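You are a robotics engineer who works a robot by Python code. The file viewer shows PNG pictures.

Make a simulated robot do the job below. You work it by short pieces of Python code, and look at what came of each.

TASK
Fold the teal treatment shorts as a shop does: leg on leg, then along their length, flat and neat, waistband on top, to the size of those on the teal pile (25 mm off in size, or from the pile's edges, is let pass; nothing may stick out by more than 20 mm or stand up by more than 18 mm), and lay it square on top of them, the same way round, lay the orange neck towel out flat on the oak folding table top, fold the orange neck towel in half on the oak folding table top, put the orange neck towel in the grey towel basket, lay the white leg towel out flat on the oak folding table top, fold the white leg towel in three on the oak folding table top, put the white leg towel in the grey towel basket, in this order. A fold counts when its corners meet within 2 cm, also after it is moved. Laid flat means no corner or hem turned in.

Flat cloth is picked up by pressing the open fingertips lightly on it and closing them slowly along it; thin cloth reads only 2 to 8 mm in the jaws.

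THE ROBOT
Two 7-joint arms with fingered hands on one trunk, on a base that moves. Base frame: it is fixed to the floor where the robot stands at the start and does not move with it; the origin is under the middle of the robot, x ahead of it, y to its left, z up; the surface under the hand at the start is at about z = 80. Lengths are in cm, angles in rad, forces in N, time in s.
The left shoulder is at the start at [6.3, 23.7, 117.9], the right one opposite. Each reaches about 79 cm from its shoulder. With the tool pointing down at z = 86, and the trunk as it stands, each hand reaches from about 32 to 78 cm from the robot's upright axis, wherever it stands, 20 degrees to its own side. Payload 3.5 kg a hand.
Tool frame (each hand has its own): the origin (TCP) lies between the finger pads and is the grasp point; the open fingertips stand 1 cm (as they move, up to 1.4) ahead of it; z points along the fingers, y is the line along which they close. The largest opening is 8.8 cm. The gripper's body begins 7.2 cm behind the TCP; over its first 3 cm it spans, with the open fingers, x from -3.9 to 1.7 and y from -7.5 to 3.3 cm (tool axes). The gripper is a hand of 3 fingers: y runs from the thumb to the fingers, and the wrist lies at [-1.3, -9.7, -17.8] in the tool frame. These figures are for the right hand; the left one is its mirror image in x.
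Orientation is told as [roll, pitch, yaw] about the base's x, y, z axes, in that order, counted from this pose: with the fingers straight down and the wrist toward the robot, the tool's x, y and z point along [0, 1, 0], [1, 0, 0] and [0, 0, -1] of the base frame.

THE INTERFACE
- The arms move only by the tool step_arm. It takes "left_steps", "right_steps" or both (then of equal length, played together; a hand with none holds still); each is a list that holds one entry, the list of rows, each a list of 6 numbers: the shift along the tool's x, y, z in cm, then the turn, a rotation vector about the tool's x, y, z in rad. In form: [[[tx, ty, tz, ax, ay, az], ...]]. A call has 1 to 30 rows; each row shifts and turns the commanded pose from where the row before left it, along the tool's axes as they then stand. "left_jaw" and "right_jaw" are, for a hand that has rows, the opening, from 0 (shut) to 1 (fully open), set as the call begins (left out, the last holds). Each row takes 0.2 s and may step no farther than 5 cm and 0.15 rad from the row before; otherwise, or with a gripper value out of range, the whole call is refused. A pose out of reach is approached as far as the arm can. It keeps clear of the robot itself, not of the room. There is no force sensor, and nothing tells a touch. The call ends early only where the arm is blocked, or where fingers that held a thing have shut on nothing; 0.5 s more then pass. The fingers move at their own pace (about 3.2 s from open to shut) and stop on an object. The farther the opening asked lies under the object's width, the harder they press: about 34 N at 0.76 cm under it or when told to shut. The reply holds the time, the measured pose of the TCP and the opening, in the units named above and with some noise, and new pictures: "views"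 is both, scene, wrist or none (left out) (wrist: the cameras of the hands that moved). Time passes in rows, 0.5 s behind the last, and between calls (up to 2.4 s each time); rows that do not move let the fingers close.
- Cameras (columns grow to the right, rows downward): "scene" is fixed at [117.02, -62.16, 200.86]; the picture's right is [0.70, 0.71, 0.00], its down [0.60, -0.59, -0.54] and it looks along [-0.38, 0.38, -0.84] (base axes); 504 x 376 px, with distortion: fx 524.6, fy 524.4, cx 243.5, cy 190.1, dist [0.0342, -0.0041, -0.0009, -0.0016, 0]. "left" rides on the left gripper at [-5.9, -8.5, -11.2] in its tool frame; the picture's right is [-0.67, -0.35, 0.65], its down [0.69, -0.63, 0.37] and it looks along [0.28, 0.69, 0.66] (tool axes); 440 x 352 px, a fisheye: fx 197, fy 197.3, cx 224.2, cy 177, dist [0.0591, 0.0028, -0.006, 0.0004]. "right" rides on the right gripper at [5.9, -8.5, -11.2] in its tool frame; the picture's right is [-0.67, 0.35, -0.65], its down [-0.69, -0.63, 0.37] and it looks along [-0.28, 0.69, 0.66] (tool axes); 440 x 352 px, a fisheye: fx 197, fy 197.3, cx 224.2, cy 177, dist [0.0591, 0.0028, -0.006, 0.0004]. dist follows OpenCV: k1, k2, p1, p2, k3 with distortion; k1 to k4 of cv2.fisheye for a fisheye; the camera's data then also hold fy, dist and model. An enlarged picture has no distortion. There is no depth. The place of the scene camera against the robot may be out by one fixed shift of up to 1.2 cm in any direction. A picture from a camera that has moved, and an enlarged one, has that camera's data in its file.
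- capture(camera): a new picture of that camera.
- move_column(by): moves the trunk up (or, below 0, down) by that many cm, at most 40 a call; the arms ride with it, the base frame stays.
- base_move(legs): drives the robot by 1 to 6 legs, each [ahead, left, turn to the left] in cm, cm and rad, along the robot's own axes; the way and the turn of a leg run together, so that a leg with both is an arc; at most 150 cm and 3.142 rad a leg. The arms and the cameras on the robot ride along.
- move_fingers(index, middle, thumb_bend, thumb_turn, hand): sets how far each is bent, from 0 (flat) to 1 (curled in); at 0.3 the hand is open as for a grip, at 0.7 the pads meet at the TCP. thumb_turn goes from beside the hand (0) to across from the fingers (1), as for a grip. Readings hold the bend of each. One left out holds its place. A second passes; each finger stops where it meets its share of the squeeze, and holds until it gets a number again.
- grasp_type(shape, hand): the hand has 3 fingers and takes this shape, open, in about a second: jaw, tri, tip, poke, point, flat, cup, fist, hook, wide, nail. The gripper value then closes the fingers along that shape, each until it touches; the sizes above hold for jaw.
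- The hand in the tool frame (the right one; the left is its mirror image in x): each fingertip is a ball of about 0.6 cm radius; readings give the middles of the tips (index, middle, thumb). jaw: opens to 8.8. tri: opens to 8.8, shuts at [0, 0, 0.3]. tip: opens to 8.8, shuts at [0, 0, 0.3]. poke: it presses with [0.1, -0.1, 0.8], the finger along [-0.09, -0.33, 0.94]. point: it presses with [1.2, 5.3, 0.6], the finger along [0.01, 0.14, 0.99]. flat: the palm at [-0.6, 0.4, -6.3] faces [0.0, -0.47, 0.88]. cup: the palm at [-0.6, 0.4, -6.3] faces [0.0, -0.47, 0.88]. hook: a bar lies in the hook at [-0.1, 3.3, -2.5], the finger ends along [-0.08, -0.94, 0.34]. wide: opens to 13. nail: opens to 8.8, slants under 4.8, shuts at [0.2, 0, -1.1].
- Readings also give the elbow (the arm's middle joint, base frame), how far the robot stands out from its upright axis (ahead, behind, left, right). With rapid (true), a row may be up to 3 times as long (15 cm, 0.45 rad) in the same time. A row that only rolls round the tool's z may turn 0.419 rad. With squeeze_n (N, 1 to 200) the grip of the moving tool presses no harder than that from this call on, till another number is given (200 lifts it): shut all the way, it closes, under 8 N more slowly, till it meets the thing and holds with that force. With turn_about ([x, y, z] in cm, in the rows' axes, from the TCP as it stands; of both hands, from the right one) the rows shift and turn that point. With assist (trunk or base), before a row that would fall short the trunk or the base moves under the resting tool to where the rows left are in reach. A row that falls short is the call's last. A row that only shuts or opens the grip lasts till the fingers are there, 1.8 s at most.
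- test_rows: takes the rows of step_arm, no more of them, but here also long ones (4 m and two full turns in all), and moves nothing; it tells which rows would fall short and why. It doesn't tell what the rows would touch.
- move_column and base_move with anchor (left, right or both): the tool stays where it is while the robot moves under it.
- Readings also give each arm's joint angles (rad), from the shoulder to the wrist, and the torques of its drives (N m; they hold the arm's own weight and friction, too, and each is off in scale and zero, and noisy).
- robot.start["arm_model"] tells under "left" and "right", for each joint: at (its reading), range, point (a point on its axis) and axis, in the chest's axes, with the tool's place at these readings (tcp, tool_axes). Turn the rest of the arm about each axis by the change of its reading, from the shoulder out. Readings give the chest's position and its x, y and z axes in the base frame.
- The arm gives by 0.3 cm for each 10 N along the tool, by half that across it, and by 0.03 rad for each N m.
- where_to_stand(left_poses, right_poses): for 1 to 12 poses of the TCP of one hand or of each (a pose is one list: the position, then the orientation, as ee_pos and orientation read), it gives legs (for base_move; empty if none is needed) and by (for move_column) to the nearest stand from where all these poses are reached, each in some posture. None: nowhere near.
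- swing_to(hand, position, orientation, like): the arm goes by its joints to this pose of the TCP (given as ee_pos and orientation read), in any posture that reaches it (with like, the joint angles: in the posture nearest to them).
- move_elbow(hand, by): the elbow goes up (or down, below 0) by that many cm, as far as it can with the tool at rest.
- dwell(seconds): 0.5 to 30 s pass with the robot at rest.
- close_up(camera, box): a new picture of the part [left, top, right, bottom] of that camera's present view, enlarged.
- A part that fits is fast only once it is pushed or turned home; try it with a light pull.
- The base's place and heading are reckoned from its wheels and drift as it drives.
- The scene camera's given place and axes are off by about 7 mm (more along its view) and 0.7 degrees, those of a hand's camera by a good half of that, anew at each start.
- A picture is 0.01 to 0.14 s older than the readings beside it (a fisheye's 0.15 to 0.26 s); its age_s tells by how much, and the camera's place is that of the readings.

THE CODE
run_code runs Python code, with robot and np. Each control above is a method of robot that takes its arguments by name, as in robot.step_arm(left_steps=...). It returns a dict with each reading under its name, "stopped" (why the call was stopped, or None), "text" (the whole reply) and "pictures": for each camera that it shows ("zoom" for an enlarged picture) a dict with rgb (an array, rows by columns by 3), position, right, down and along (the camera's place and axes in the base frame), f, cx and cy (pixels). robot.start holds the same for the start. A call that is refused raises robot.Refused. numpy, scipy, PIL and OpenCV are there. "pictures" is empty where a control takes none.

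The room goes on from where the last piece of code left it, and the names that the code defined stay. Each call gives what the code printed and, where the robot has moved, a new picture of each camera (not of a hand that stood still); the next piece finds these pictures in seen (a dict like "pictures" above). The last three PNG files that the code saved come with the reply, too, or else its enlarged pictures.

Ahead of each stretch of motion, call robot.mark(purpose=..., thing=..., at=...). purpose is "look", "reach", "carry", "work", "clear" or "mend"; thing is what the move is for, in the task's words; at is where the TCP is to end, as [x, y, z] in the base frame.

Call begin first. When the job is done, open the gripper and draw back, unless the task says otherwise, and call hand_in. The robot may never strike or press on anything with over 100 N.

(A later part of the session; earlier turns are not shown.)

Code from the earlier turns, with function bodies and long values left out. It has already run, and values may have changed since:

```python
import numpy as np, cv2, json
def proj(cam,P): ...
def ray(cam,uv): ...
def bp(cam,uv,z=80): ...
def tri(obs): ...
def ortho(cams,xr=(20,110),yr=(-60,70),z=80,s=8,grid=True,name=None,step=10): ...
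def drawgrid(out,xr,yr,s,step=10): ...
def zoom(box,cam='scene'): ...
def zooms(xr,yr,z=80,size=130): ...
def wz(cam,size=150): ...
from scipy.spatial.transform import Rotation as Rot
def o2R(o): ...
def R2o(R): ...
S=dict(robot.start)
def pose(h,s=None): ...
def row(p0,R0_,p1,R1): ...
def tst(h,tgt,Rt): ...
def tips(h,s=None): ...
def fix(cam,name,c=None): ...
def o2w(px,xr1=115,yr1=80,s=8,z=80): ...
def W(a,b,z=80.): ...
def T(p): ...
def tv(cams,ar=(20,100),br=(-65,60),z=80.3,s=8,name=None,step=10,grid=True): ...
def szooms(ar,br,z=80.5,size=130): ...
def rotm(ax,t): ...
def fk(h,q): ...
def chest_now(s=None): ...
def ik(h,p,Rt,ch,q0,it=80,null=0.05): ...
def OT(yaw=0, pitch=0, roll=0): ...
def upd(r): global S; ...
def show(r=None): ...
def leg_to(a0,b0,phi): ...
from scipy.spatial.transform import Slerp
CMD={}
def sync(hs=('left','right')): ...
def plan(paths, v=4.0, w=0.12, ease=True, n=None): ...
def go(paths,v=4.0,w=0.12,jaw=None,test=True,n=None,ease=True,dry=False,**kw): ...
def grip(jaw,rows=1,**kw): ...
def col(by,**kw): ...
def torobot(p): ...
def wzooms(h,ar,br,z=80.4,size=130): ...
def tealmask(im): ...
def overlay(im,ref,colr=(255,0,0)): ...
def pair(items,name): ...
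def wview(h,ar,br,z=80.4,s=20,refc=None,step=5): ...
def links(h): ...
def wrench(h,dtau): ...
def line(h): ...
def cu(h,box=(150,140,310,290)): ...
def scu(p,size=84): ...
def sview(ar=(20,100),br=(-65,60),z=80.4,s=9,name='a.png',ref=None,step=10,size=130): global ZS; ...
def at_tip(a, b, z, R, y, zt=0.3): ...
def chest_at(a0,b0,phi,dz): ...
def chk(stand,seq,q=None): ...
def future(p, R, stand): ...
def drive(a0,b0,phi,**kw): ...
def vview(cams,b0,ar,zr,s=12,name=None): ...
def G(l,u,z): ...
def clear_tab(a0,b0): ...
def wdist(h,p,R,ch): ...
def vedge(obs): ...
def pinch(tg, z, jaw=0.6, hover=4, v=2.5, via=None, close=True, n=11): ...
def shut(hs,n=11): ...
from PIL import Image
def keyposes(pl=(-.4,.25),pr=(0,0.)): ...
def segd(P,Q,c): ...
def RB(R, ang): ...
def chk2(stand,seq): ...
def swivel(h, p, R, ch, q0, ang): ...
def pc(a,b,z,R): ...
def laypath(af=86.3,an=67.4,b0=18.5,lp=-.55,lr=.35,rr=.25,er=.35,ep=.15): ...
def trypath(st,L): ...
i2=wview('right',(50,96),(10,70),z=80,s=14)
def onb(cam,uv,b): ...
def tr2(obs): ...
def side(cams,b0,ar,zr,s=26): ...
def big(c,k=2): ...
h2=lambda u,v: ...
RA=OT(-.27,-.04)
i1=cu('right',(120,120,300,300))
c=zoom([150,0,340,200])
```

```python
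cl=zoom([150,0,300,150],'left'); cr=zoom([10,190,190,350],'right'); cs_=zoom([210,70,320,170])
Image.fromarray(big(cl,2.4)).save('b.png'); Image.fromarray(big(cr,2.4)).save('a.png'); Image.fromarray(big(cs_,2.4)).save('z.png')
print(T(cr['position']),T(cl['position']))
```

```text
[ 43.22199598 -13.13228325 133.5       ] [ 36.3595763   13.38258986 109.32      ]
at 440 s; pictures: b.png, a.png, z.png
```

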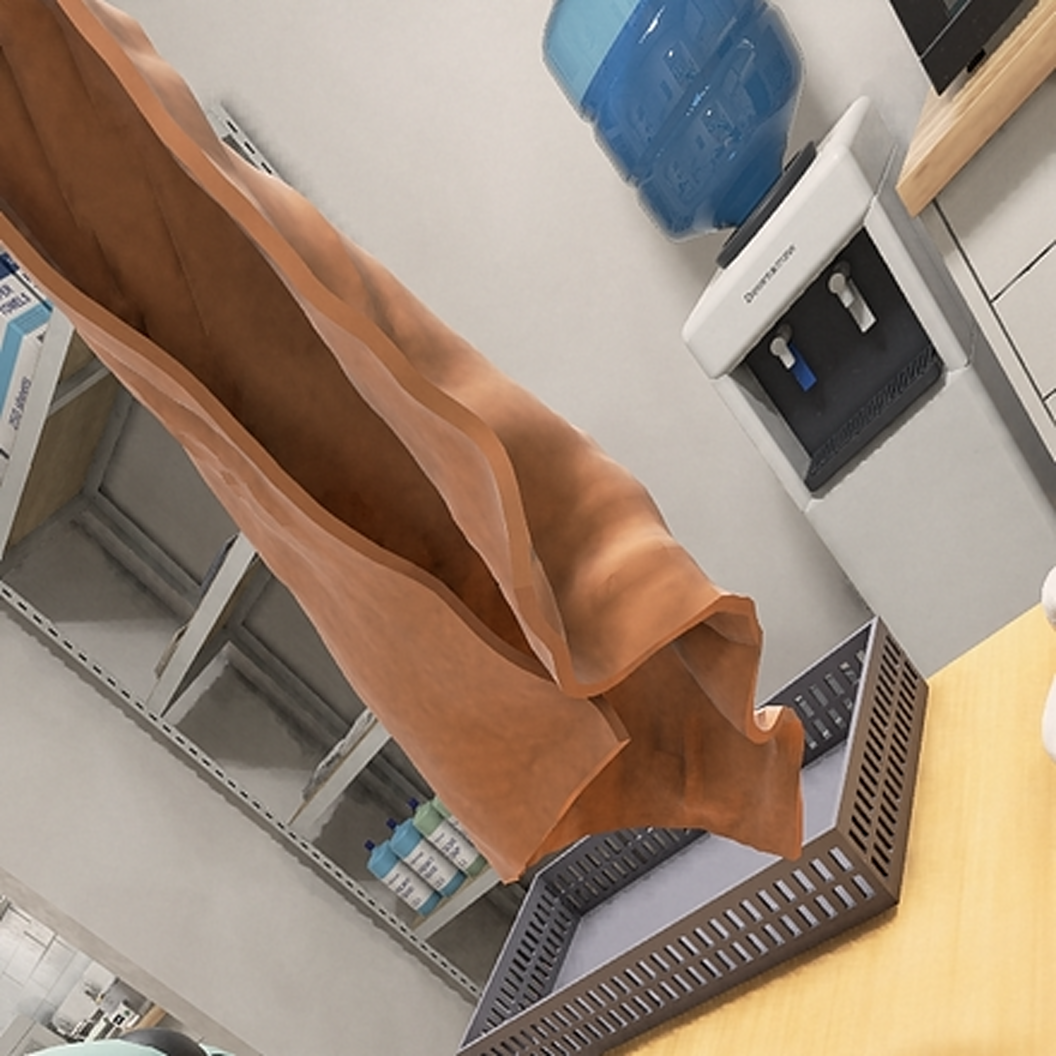

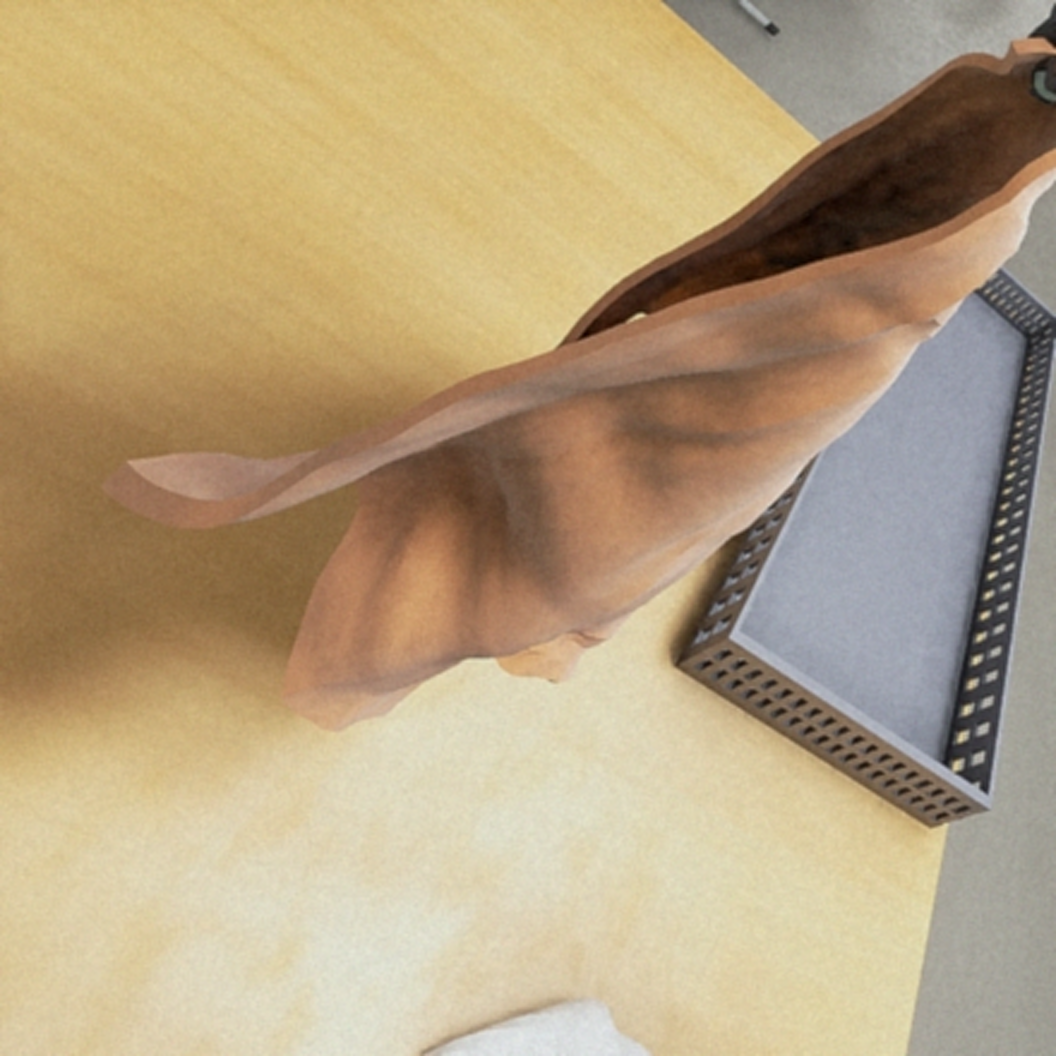

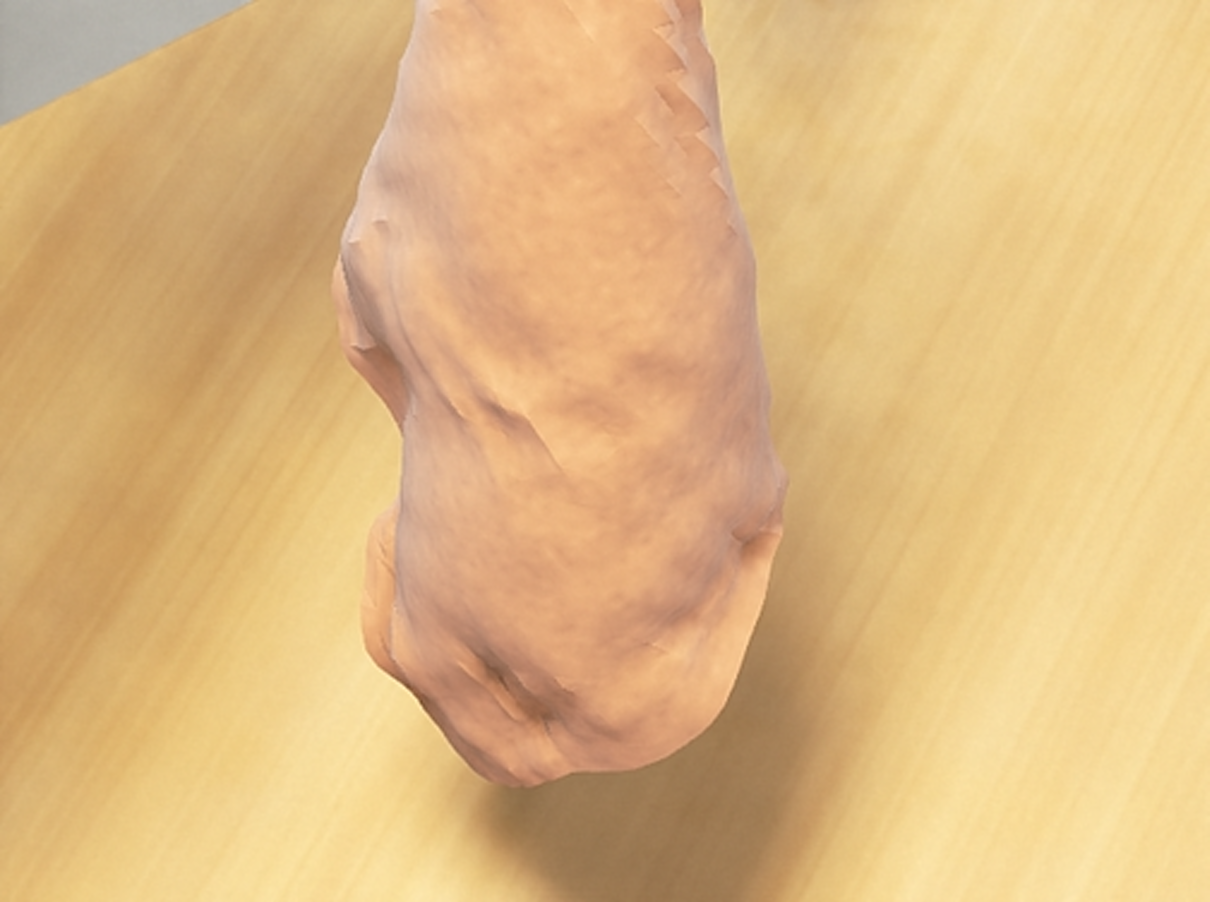

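```python
k=2.4; hk=lambda u,v:(u/k,v/k)
def match(c1,uv,c2,poly):
    # point on the polyline (in c2) that best meets the ray uv of c1
    P=np.array(poly,float); best=None
    for i in range(len(P)-1):
        for t in np.linspace(0,1,30):
            p=P[i]*(1-t)+P[i+1]*t; X,res=tri([(c1,hk(*uv)),(c2,hk(*p))])
            if best is None or res[0]<best[0]: best=(res[0],T(X).round(1),p.round())
    return best
polyL=[(80,0),(160,130),(280,260),(400,370),(480,440),(510,500),(520,590),(560,670),(590,690),(660,640),(730,600)]
for uv in[(118,474),(200,515),(300,475),(450,400),(600,345),(800,280),(950,230)]: print(uv,match(cr,uv,cl,polyL))
print(tr2([(cr,hk(118,474)),(cl,hk(520,590))]))
print('pleat',tr2([(cr,hk(290,700)),(cl,hk(740,600)),(cs_,hk(362,620))]))
print('low',tr2([(cs_,hk(515,785)),(cl,hk(795,858))]))
print('far fold',tr2([(cs_,hk(785,490)),(cl,hk(510,880))]))
```

```text
(118, 474) (np.float64(0.0), array([ 48.6,  -9. , 109.8]), array([477., 438.]))
(200, 515) (np.float64(0.01), array([ 50. , -10.1, 104.1]), array([629., 662.]))
(300, 475) (np.float64(0.0), array([ 51.3, -10.8, 104. ]), array([604., 680.]))
(450, 400) (np.float64(0.01), array([ 50.8, -12.3, 112.5]), array([379., 351.]))
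(600, 345) (np.float64(0.01), array([ 52. , -13.8, 115. ]), array([297., 275.]))
(800, 280) (np.float64(0.01), array([ 53.5, -16.1, 119. ]), array([172., 143.]))
(950, 230) (np.float64(0.25), array([ 54.2, -18. , 122.6]), array([80.,  0.]))
(array([ 49.5,  -8.4, 107.2]), (array([0.31, 0.31]),))
pleat (array([ 51.2, -19.5,  97.8]), (array([4.13, 3.19, 4.3 ]),))
low (array([ 57.2, -22.8,  90.4]), (array([0.33, 0.33]),))
far fold (array([ 62.6, -16.1,  99.5]), (array([0.75, 0.75]),))
at 440 s; pictures: none, as the robot has not moved
```

```python
def Wd(v): return W(*v)-W(0,0,0)
def RT(z,y):
    z=Wd(z); z/=np.linalg.norm(z); y=Wd(y); y-=z*(y@z); y/=np.linalg.norm(y); return np.column_stack([np.cross(y,z),y,z])
Rg=RT((.48,-.6,-.64),(.78,.62,0)); G=W(50.1,-10.5,109.0)
print(Rot.from_matrix(CMD['left'][1].T@Rg).as_rotvec())
robot.mark(purpose='reach',thing='orange neck towel',at=G.tolist())
pre=G-8*Rg[:,2]
Rm=Slerp([0,1],Rot.from_matrix([CMD['left'][1],Rg]))(.55).as_matrix()
go({'left':[(W(46,3,109),Rm),(pre,Rg)]},v=3,w=.14,jaw={'left':.6}); show()
cl2=zoom([130,90,330,290],'left'); Image.fromarray(big(cl2,2.4)).save('b.png')
cr=zoom([10,190,190,350],'right'); Image.fromarray(big(cr,2.4)).save('a.png')
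```

```text
[-0.45375813 -0.44937447 -1.52460046]
left T [ 46.29  -5.76 114.06] rpy [-0.88   0.002  0.673] w 5.32 q [2.05, 1.2, -1.03, 2.31, 1.7, -1.71, 2.98] elb [ 24.  27. 120.]
right T [ 56.93 -17.03 127.88] rpy [-0.    -0.504  0.153] w 0.0 q [2.24, 0.95, -0.93, 1.68, 1.78, -2.16, 1.86] elb [ 40. -46. 124.]
t 443.4 base [ -0.  -19.4] 11.5 chest [10.91, -15.55, 106.42] pitch 0.252 travel [-14.7, 30.7] stopped None
at 443 s; pictures: scene, left, b.png, a.png
```

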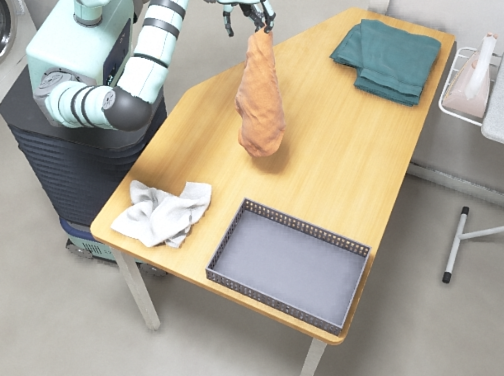

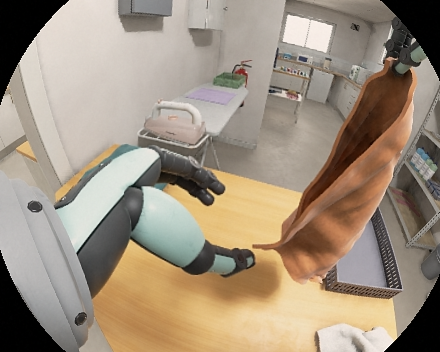

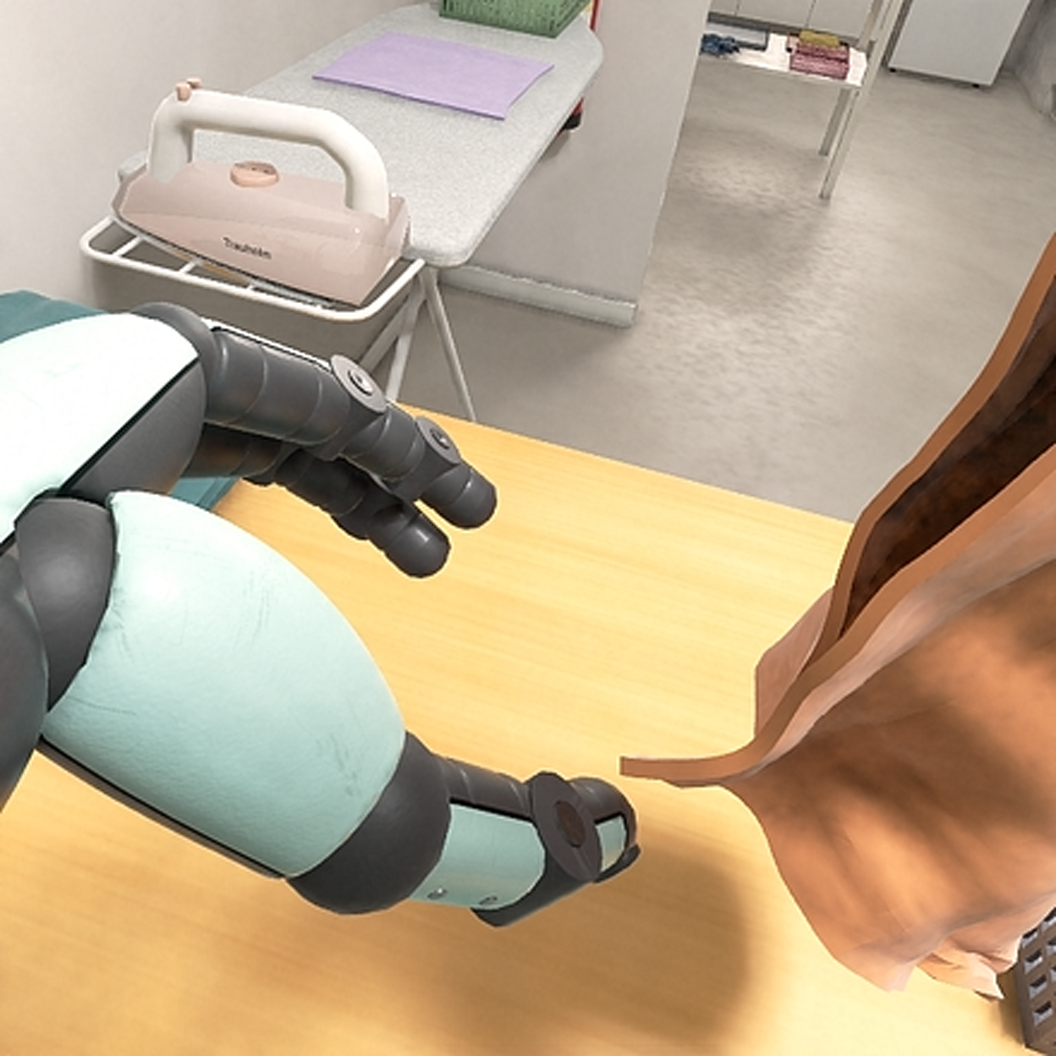

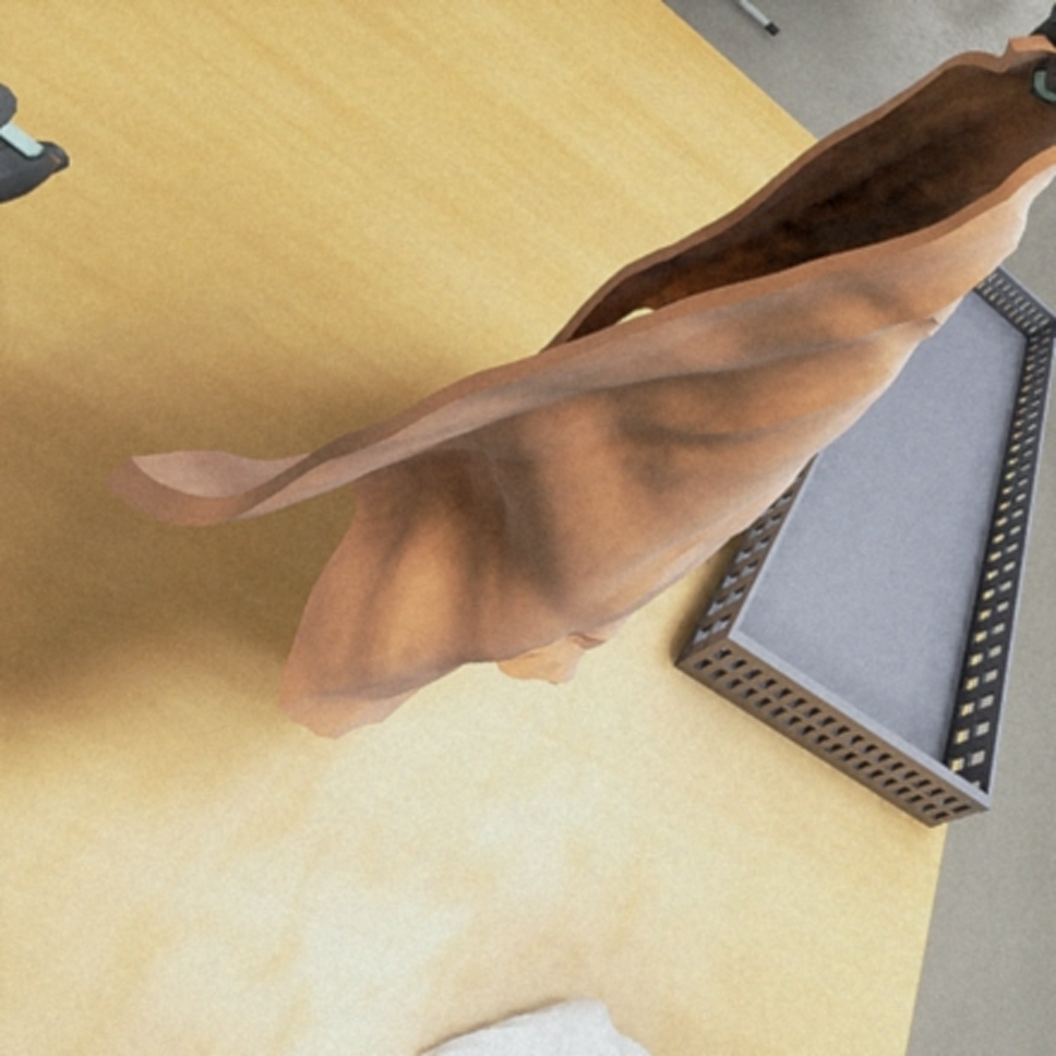

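```python
print(tr2([(cr,hk(122,472)),(cl2,hk(621,767))]))
print(match(cl2,(621,767),cl,polyL))
for uv in[(690,772),(750,755),(810,690),(900,600)]:
    print(uv,match(cl2,uv,cl,polyL[:7]), match(cl2,uv,cr,[(122,472),(165,510),(220,510),(280,470),(350,440),(450,395),(600,340),(800,280)]))
print(match(cl2,(760,830),cl,polyL[6:]),match(cl2,(720,785),cl,polyL[6:]))
```

```text
(array([ 49.6,  -8.5, 105.7]), (array([0.11, 0.11]),))
(np.float64(0.01), array([ 50.2,  -8.6, 104.5]), array([595., 687.]))
(690, 772) (np.float64(0.51), array([ 48.8,  -9.7, 108.3]), array([510., 500.])) (np.float64(0.0), array([ 49.5, -10.2, 106.4]), array([192., 510.]))
(750, 755) (np.float64(0.41), array([ 49.7, -11. , 108.3]), array([510., 500.])) (np.float64(0.17), array([ 49.1, -10.9, 108.7]), array([220., 510.]))
(810, 690) (np.float64(0.0), array([ 50.2, -11.9, 109.9]), array([474., 435.])) (np.float64(0.06), array([ 48.3, -11.2, 112.3]), array([220., 510.]))
(900, 600) (np.float64(0.02), array([ 51.2, -12.9, 112.5]), array([383., 355.])) (np.float64(0.0), array([ 47.4, -11.4, 115.9]), array([216., 510.]))
(np.float64(0.01), array([ 50.5, -12.7, 103.4]), array([658., 642.])) (np.float64(0.01), array([ 51.2, -11.4, 103.8]), array([619., 669.]))
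at 443 s; pictures: none, as the robot has not moved
```

```python
Rg=RT((.2,-.75,-.63),(.97,.25,0)); G=W(50.3,-10.8,106.0)
go({'left':[(G-4.5*Rg[:,2],Rg),(G,Rg)]},v=1.8,jaw={'left':.5}); show()
pair([cu('left',(150,120,350,320)),cu('right',(0,190,170,350))],'b.png')
```

```text
left T [ 50.31 -10.79 105.93] rpy [-0.895 -0.002  0.26 ] w 4.29 q [1.68, 1.06, -0.97, 2.18, 1.35, -1.21, 2.4] elb [ 27.  27. 111.]
right T [ 56.95 -17.07 127.88] rpy [-0.    -0.504  0.153] w 0.0 q [2.24, 0.95, -0.93, 1.67, 1.78, -2.16, 1.86] elb [ 40. -46. 124.]
t 446.0 base [ -0.  -19.4] 11.5 chest [10.99, -15.54, 106.32] pitch 0.254 travel [-14.7, 30.7] stopped None
at 446 s; pictures: scene, left, b.png
```

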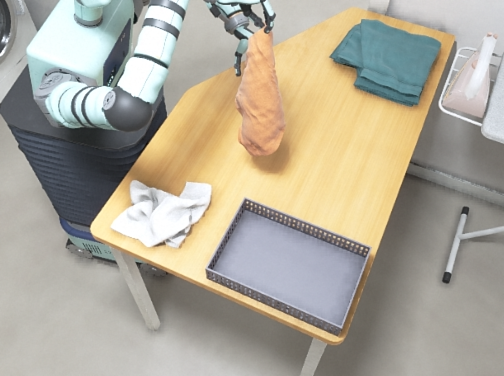

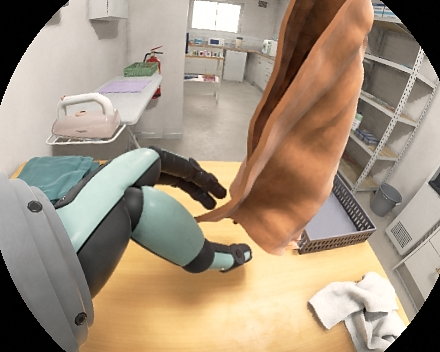

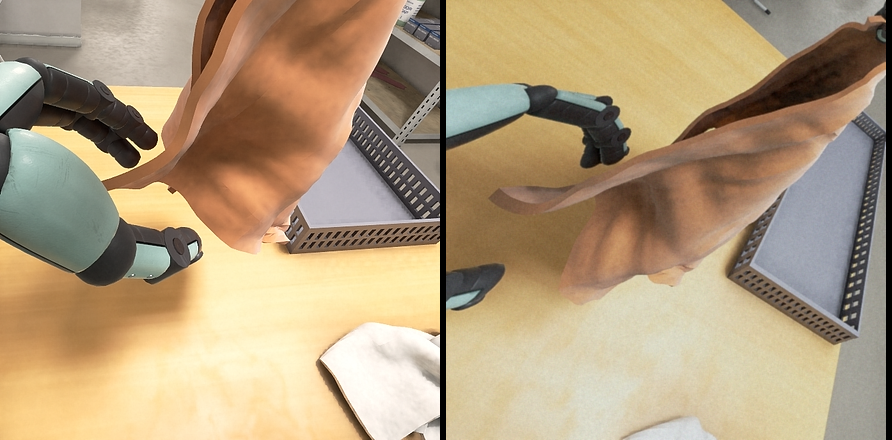

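```python
grip({'left':0},rows=9); print(S['left_grip_width'],S['left_fingertips'])
pair([cu('left',(150,120,350,320)),cu('right',(0,190,170,350))],'b.png')
```

```text
0.0 [[-0.61, 0.05, 0.3], [0.91, -0.68, 0.02], [0.03, -0.23, 0.09]]
at 450 s; pictures: scene, left, b.png
```

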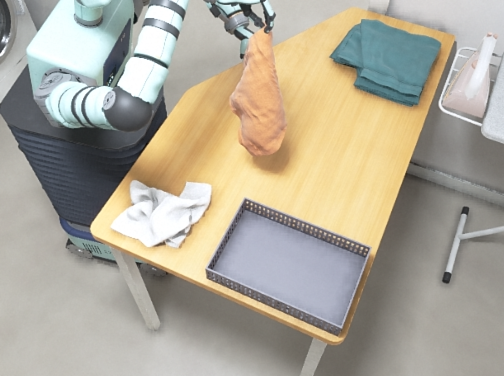

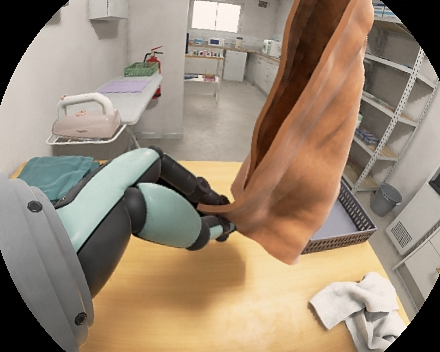

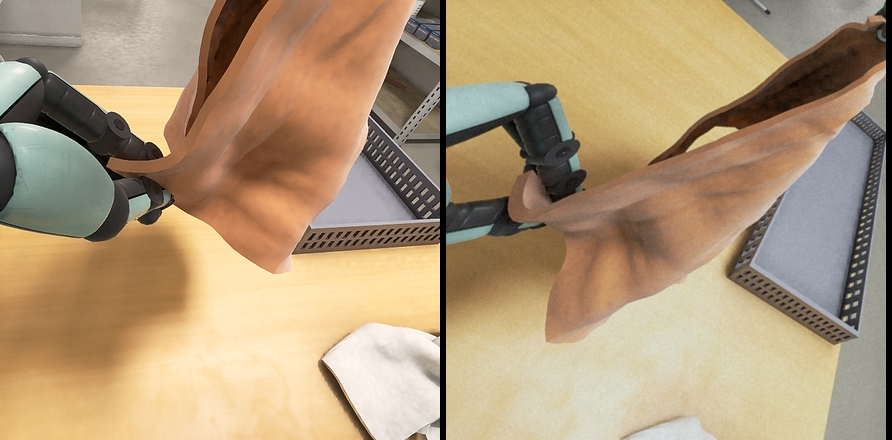

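```python
robot.mark(purpose='carry',thing='orange neck towel',at=W(57,1,116).tolist())
def slerp(R0,R1,t): return Slerp([0,1],Rot.from_matrix([R0,R1]))(t).as_matrix()
RR=RB(OT(-1.2,.15),.4); RLf=OT(-.05,-.35,-.15)
pr0,pl0=T(CMD['right'][0]),T(CMD['left'][0]); m0=(pr0+pl0)/2; d0=pl0-pr0
m1=np.array([59.5,-11.5,116.]); d1=np.array([-4.5,23.1,0])
P={'right':[],'left':[]}
for t in(.25,.5,.75,1):
    d=d0*(1-t)+d1*t; d*=(23.2 if t<1 else 23.5)/np.linalg.norm(d); m=m0*(1-t)+m1*t
    P['right'].append((W(*(m-d/2)),slerp(CMD['right'][1],RR,t))); P['left'].append((W(*(m+d/2)),slerp(CMD['left'][1],RLf,t)))
go(P,v=2.2,w=.1); upd(robot.dwell(seconds=.5)); show()
c=zoom([170,0,350,190]); Image.fromarray(big(c)).save('z.png')
```

```text
left T [5.7310e+01 4.0000e-02 1.1597e+02] rpy [-0.152 -0.351 -0.046] w 0.0 q [1.98, 1.09, -1.0, 1.77, 1.67, -1.46, 1.43] elb [ 26.  26. 118.]
right T [ 61.67 -23.02 115.91] rpy [ 0.372 -0.004 -1.166] w 0.0 q [2.7, 0.83, -2.04, 1.43, 2.45, -2.04, 3.02] elb [ 35. -41. 132.]
t 454.4 base [ -0.  -19.4] 11.5 chest [10.97, -15.53, 106.35] pitch 0.253 travel [-14.7, 30.7] stopped None
at 454 s; pictures: scene, right, left, z.png
```

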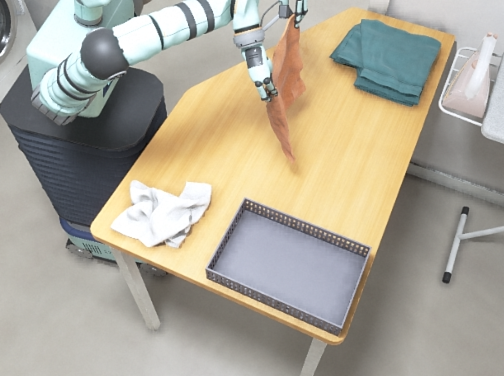

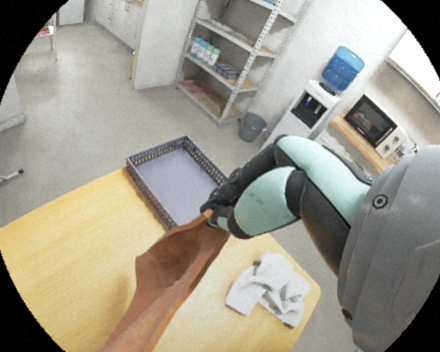

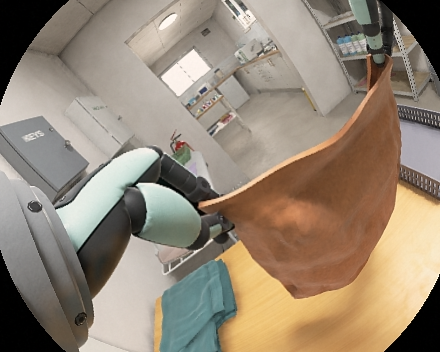

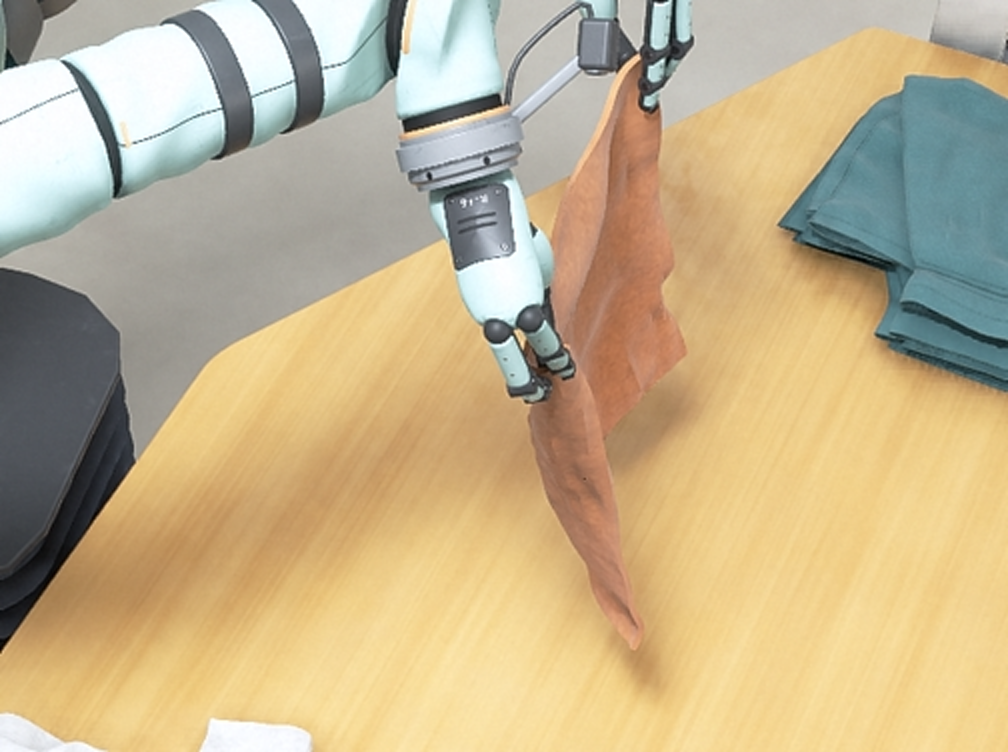

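```python
cl=zoom([185,40,435,310],'left'); cr=zoom([90,180,250,350],'right')
Image.fromarray(big(cl,2.4)).save('b.png'); Image.fromarray(big(cr,2.4)).save('a.png')
```

```text
at 455 s; pictures: b.png, a.png
```

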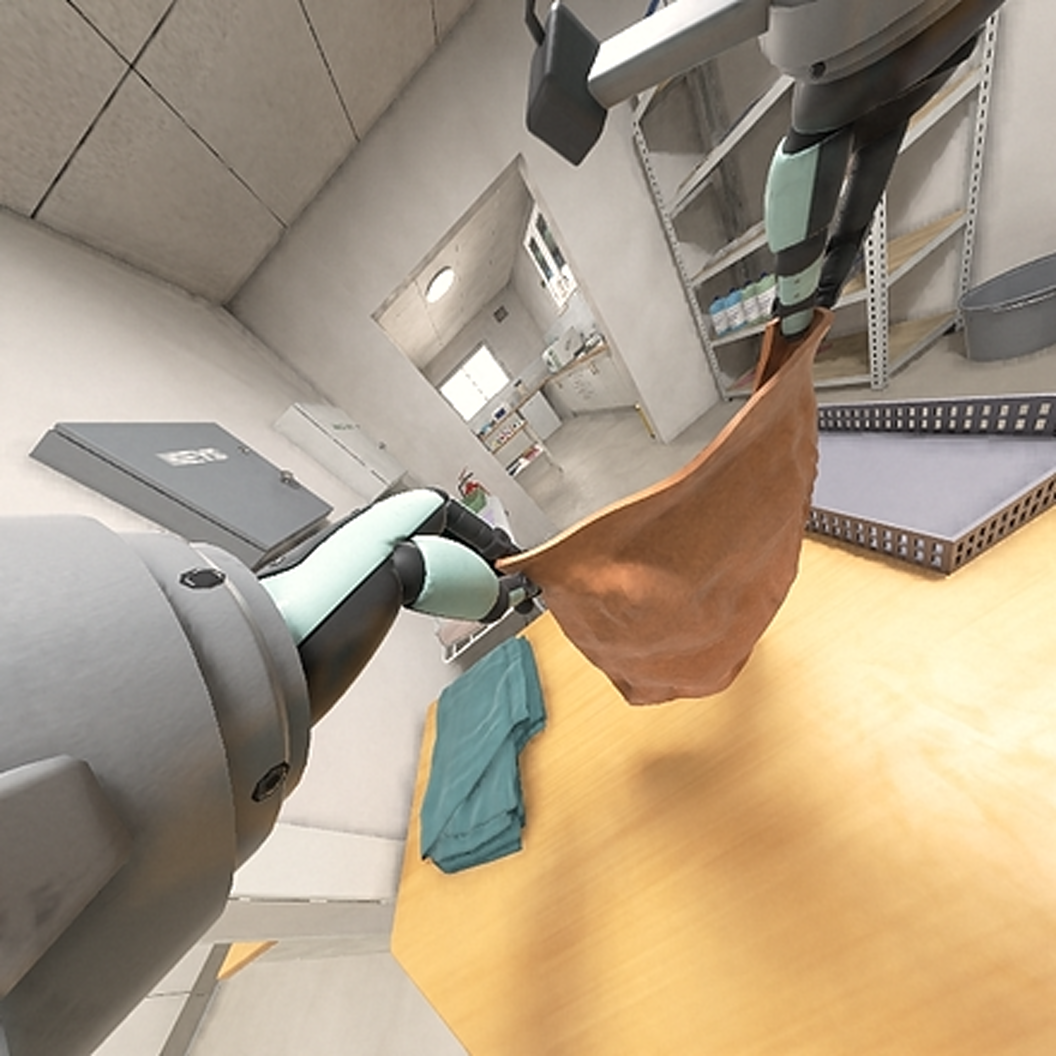

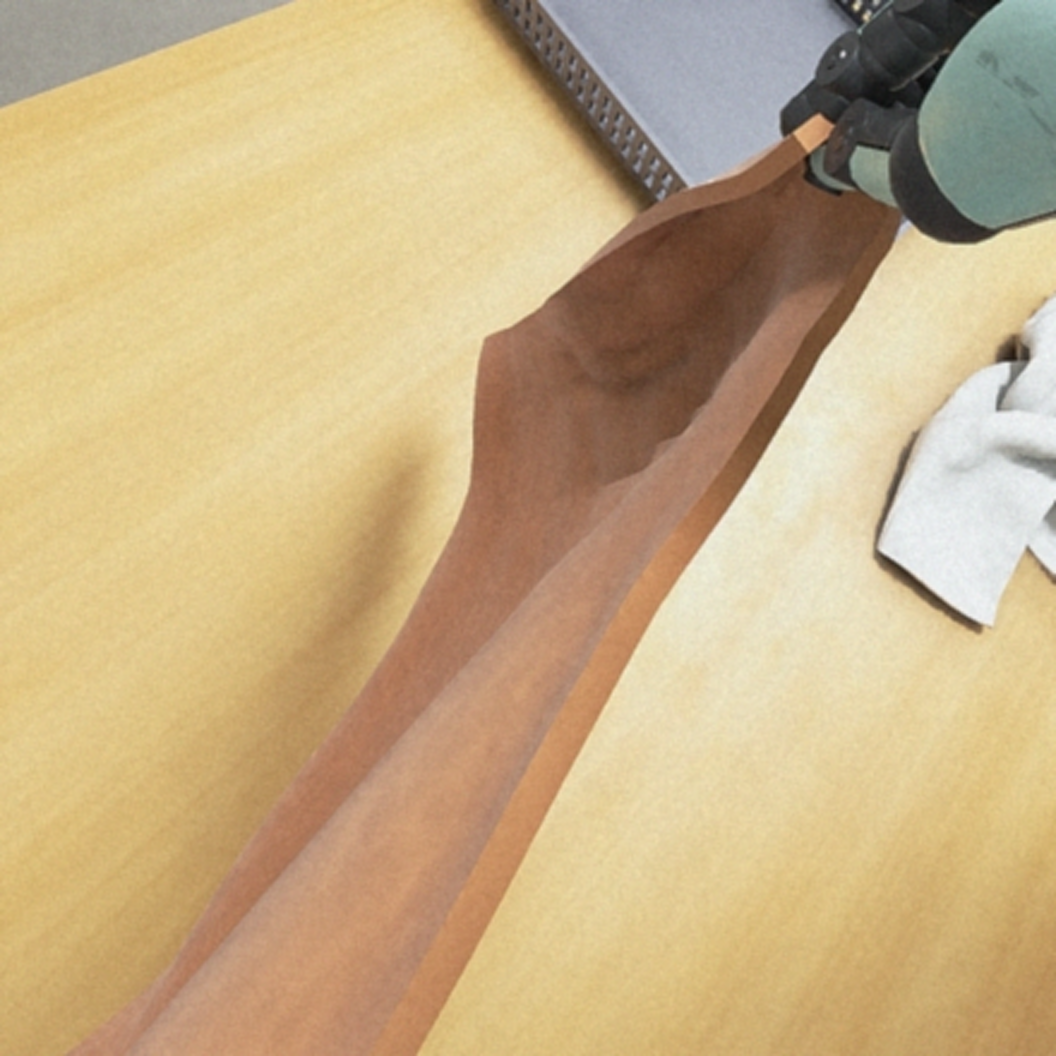

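```python
print('BR',tr2([(c,h2(637,650)),(cr,hk(485,340))])); print('BL',tr2([(c,h2(686,355)),(cl,hk(632,705))]))
print('D tip',tr2([(c,h2(638,55)),(cl,hk(497,565))]))
def laydown(yr=-1.0,w=25.5):
    P={'right':[],'left':[]}
    for a,z,rr,pl in[(63,111.5,.45,-.4),(61.5,108,.4,-.35),(54,100,.3,-.25),(45,91,.15,-.1),(38,83.5,.0,0),(36,82,0,0)]:
        P['right'].append((W(a+1.2,-24,z),RB(OT(yr,.15),rr))); P['left'].append((W(a-1.2,-24+w,z),OT(-.05,pl,-.05)))
    return P
for yr in(-1.2,-1.0,-.8): print(yr); go(laydown(yr),v=2.5,dry=True)
```

```text
BR (array([ 67.4, -19.9,  89.8]), (array([0.77, 0.77]),))
BL (array([60.3,  4.5, 91.1]), (array([0.35, 0.35]),))
D tip (array([ 55.7,   0.4, 118.7]), (array([0.39, 0.39]),))
-1.2
TEST 23 left hand would fall short: row 21, 22, 23 (row 21: joint 4, 6 at its end (1 is at the shoulder); short by 1.4 cm and 0.017 rad; another posture of the arm reaches the last pose; with assist the robot looks for a place from which the rows are in reach)
right hand would fall short: row 15, 23 (row 15: joint 3, 7 at its end (1 is at the shoulder); short by 1.3 cm and 0.0 rad; another posture of the arm reaches the last pose; with assist the robot looks for a place from which the rows are in reach)
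left fingertips at the last pose, as now bent (base frame): [[32.6, 12.3, 81.7], [31.3, 13.4, 82.0], [32.2, 12.9, 81.9]]
right fingertips at the last pose, as now bent (base frame): [[43.2, -9.7, 81.8], [42.5, -11.0, 81.5], [42.4, -10.2, 81.8]]
-1.0
TEST 23 left hand would fall short: row 21, 22, 23 (row 21: joint 4, 6 at its end (1 is at the shoulder); short by 1.4 cm and 0.017 rad; another posture of the arm reaches the last pose; with assist the robot looks for a place from which the rows are in reach)
right hand would fall short: row 22, 23 (row 22: the arm would meet the robot's body; short by 1.1 cm and 0.0 rad; another posture of the arm reaches the last pose; with assist the robot looks for a place from which the rows are in reach)
left fingertips at the last pose, as now bent (base frame): [[32.6, 12.3, 81.7], [31.3, 13.4, 82.0], [32.2, 12.9, 81.9]]
right fingertips at the last pose, as now bent (base frame): [[43.1, -9.6, 81.8], [42.7, -11.1, 81.5], [42.4, -10.3, 81.8]]
-0.8
TEST 24 left hand would fall short: row 22, 23, 24 (row 22: joint 4, 6 at its end (1 is at the shoulder); short by 1.4 cm and 0.017 rad; another posture of the arm reaches the last pose; with assist the robot looks for a place from which the rows are in reach)
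right hand would fall short: row 22, 23, 24 (row 22: the arm would meet the robot's body; short by 0.5 cm and 0.0 rad; another posture of the arm reaches the last pose; with assist the robot looks for a place from which the rows are in reach)
left fingertips at the last pose, as now bent (base frame): [[32.6, 12.4, 81.7], [31.3, 13.4, 82.0], [32.3, 12.9, 81.9]]
right fingertips at the last pose, as now bent (base frame): [[42.9, -9.7, 81.8], [42.8, -11.2, 81.5], [42.4, -10.5, 81.8]]
at 455 s; pictures: scene
```

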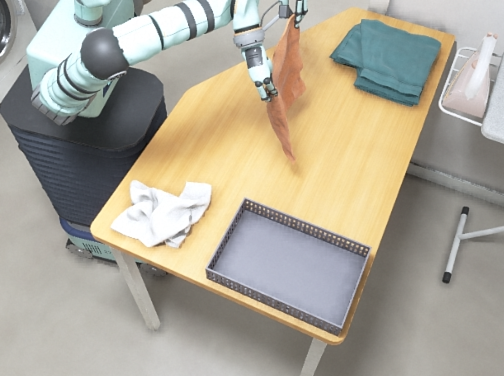

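```python
def laydown(yr=-1.1,w=25.5,br_=-23):
    P={'right':[],'left':[]}
    for a,z,rr,pl in[(68,112,.45,-.4),(71,106.5,.45,-.4),(68.5,103,.4,-.35),(60,96,.3,-.3),(51,88,.15,-.15),(45,83.2,.05,-.05),(43,82.2,0,-.05)]:
        P['right'].append((W(a+.5,br_,z),RB(OT(yr,.15),rr))); P['left'].append((W(a-.5,br_+w,z),OT(-.05,pl,-.05)))
    return P
P=laydown(); go(P,v=2.5,dry=True)
```

```text
TEST 27 right hand would fall short: row 25 (row 25: joint 3, 7 at its end (1 is at the shoulder); short by 1.8 cm and 0.017 rad; another posture of the arm reaches the last pose; with assist the robot looks for a place from which the rows are in reach)
left fingertips at the last pose, as now bent (base frame): [[39.6, 15.8, 81.9], [38.2, 16.9, 82.2], [39.2, 16.4, 82.0]]
right fingertips at the last pose, as now bent (base frame): [[48.7, -6.6, 82.0], [48.2, -8.0, 81.7], [48.0, -7.2, 82.0]]
at 455 s; pictures: scene
```

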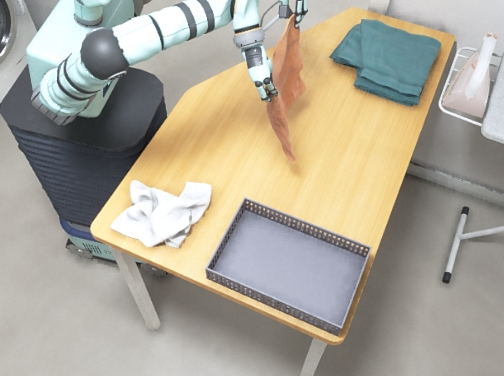

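```python
P=laydown(-.9); P={h:v[:-1] for h,v in P.items()}
go(P,v=2.2); show()
sview((34,78),(-32,12),z=80.6,s=18,step=5)
pair([cu('left',(150,40,420,310)),cu('right',(40,90,300,350))],'b.png')
```

```text
left T [44.54  2.4  83.08] rpy [-0.052 -0.054 -0.051] w 0.0 q [1.36, 1.17, -1.24, 2.34, 1.11, -1.44, 1.81] elb [ 23.  31. 104.]
right T [ 45.46 -22.77  83.15] rpy [ 0.038  0.117 -0.894] w 0.0 q [2.69, 0.31, -2.56, 2.15, 2.06, -0.78, 3.02] elb [ 33. -27. 129.]
t 461.7 base [ -0.  -19.4] 11.5 chest [10.82, -15.52, 106.5] pitch 0.251 travel [-14.7, 30.7] stopped None
at 462 s; pictures: scene, right, left, a.png, b.png
```

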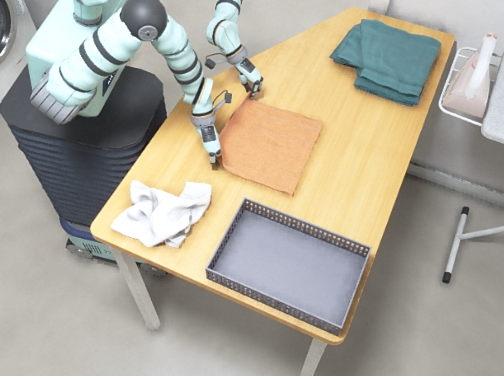

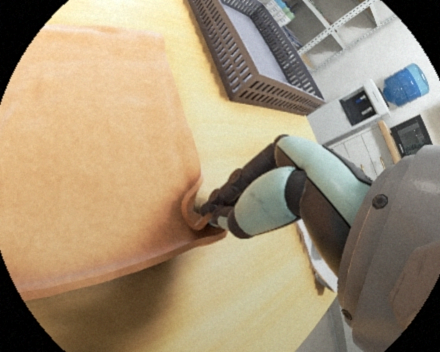

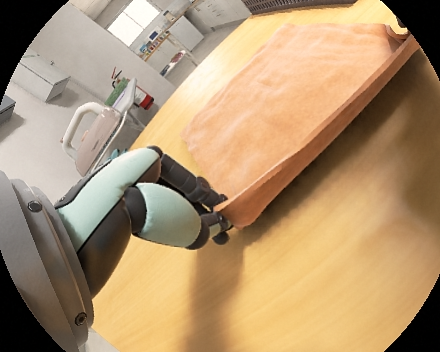

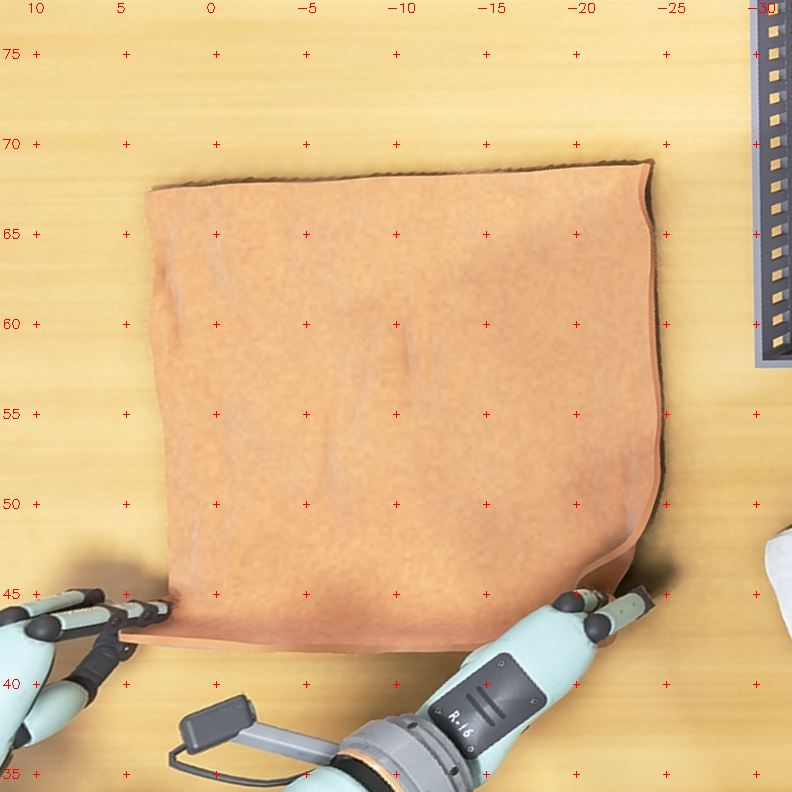

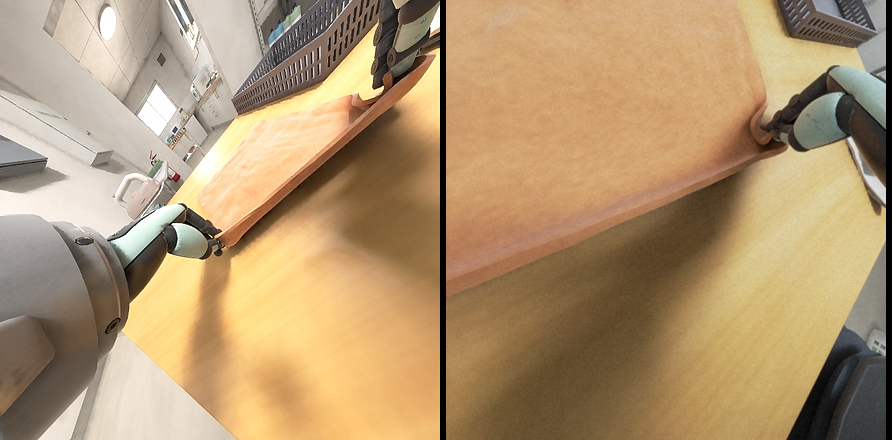

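```python
def tilt(R,dirv,ang): # lean the fingers toward the table direction dirv=(a,b)
    d=Wd((dirv[0],dirv[1],0)); d/=np.linalg.norm(d); return Rot.from_rotvec(ang*np.cross([0,0,-1.],d)).as_matrix()@R
for yr,ang in[(-.9,.6),(-.9,.45),(-1.1,.6)]:
    RR=tilt(OT(yr),(.55,.85),ang); RLf=OT(0,-.45,-.1)
    go({'right':[(W(43.6,-23.3,82.0),RR)],'left':[(W(43,2.6,82.1),RLf)]},w=.1,dry=True)
```

```text
TEST 7 right hand would fall short: row 1, 2, 3, 4, 5, 6, 7 (row 1: joint 3, 7 at its end (1 is at the shoulder); short by 0.3 cm and 0.07 rad; another posture of the arm reaches the last pose; with assist the robot looks for a place from which the rows are in reach)
left fingertips at the last pose, as now bent (base frame): [[40.2, 16.2, 81.9], [38.6, 17.1, 81.7], [39.7, 16.8, 82.0]]
right fingertips at the last pose, as now bent (base frame): [[48.8, -7.0, 82.1], [48.6, -8.0, 81.0], [48.3, -7.6, 81.7]]
TEST 5 right hand would fall short: row 1, 2, 3, 4, 5 (row 1: joint 3, 7 at its end (1 is at the shoulder); short by 0.4 cm and 0.07 rad; another posture of the arm reaches the last pose; with assist the robot looks for a place from which the rows are in reach)
left fingertips at the last pose, as now bent (base frame): [[40.2, 16.1, 81.9], [38.6, 17.1, 81.7], [39.7, 16.7, 82.0]]
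right fingertips at the last pose, as now bent (base frame): [[48.8, -6.9, 82.1], [48.6, -8.2, 81.1], [48.3, -7.6, 81.7]]
TEST 7 right hand would fall short: row 1, 2, 3, 4, 5, 6, 7 (row 1: joint 3, 7 at its end (1 is at the shoulder); short by 0.3 cm and 0.07 rad; another posture of the arm reaches the last pose; with assist the robot looks for a place from which the rows are in reach)
left fingertips at the last pose, as now bent (base frame): [[40.2, 16.2, 81.9], [38.6, 17.1, 81.7], [39.7, 16.8, 82.0]]
right fingertips at the last pose, as now bent (base frame): [[48.9, -7.0, 82.2], [48.5, -8.0, 81.0], [48.3, -7.5, 81.7]]
at 462 s; pictures: scene
```

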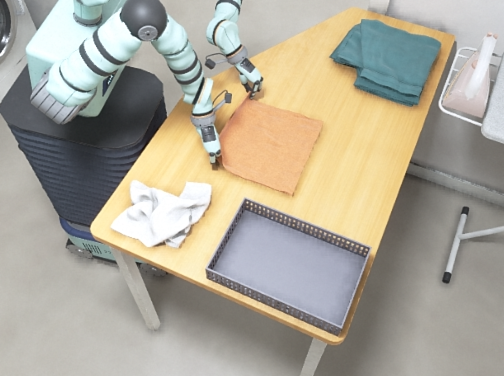

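```python
RLf=OT(0,-.45,-.1); RR=OT(-.78,.08)
go({'right':[(W(43.8,-23.2,82.0),RR)],'left':[(W(43,2.6,82.1),RLf)]},w=.1)
grip({'left':.25,'right':.3})
i1=cu('right',(120,110,320,310)); i2=cu('left',(150,110,350,310)); pair([i1,i2],'b.png'); show()
sview((34,78),(-32,12),z=80.6,s=18,step=5)
```

```text
TEST 5 right hand would fall short: row 5 (row 5: joint 3, 7 at its end (1 is at the shoulder); short by 0.5 cm and 0.017 rad; another posture of the arm reaches the last pose; with assist the robot looks for a place from which the rows are in reach)
left fingertips at the last pose, as now bent (base frame): [[40.2, 16.1, 81.9], [38.6, 17.1, 81.7], [39.7, 16.7, 82.0]]
right fingertips at the last pose, as now bent (base frame): [[48.9, -6.7, 81.8], [48.8, -8.3, 81.5], [48.5, -7.6, 81.8]]
Traceback (most recent call last):
  File "code144", line 2, in <module>
    go({'right':[(W(43.8,-23.2,82.0),RR)],'left':[(W(43,2.6,82.1),RLf)]},w=.1)
    ~~^^^^^^^^^^^^^^^^^^^^^^^^^^^^^^^^^^^^^^^^^^^^^^^^^^^^^^^^^^^^^^^^^^^^^^^^
  File "code13", line 29, in go
    if 'fall short' in t: raise Exception('short')
                          ^^^^^^^^^^^^^^^^^^^^^^^^
Exception: short
at 462 s; pictures: scene
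```

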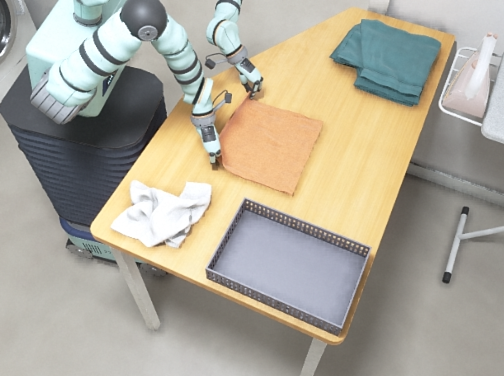

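```python
RR=OT(-.66,.08)
go({'right':[(W(43.8,-23.2,82.0),RR)],'left':[(W(43,2.6,82.1),RLf)]},w=.1)
grip({'left':.25,'right':.3})
i1=cu('right',(120,110,320,310)); i2=cu('left',(150,110,350,310)); pair([i1,i2],'b.png'); show()
sview((34,78),(-32,12),z=80.6,s=18,step=5)
```

```text
TEST 5 right hand would fall short: row 3 (row 3: joint 3, 7 at its end (1 is at the shoulder); short by 0.6 cm and 0.052 rad; another posture of the arm reaches the last pose; with assist the robot looks for a place from which the rows are in reach)
left fingertips at the last pose, as now bent (base frame): [[40.2, 16.1, 81.9], [38.6, 17.1, 81.7], [39.7, 16.7, 82.0]]
right fingertips at the last pose, as now bent (base frame): [[48.8, -6.8, 81.8], [48.9, -8.3, 81.5], [48.5, -7.6, 81.8]]
Traceback (most recent call last):
  File "code145", line 2, in <module>
    go({'right':[(W(43.8,-23.2,82.0),RR)],'left':[(W(43,2.6,82.1),RLf)]},w=.1)
    ~~^^^^^^^^^^^^^^^^^^^^^^^^^^^^^^^^^^^^^^^^^^^^^^^^^^^^^^^^^^^^^^^^^^^^^^^^
  File "code13", line 29, in go
    if 'fall short' in t: raise Exception('short')
                          ^^^^^^^^^^^^^^^^^^^^^^^^
Exception: short
at 462 s; pictures: scene
```

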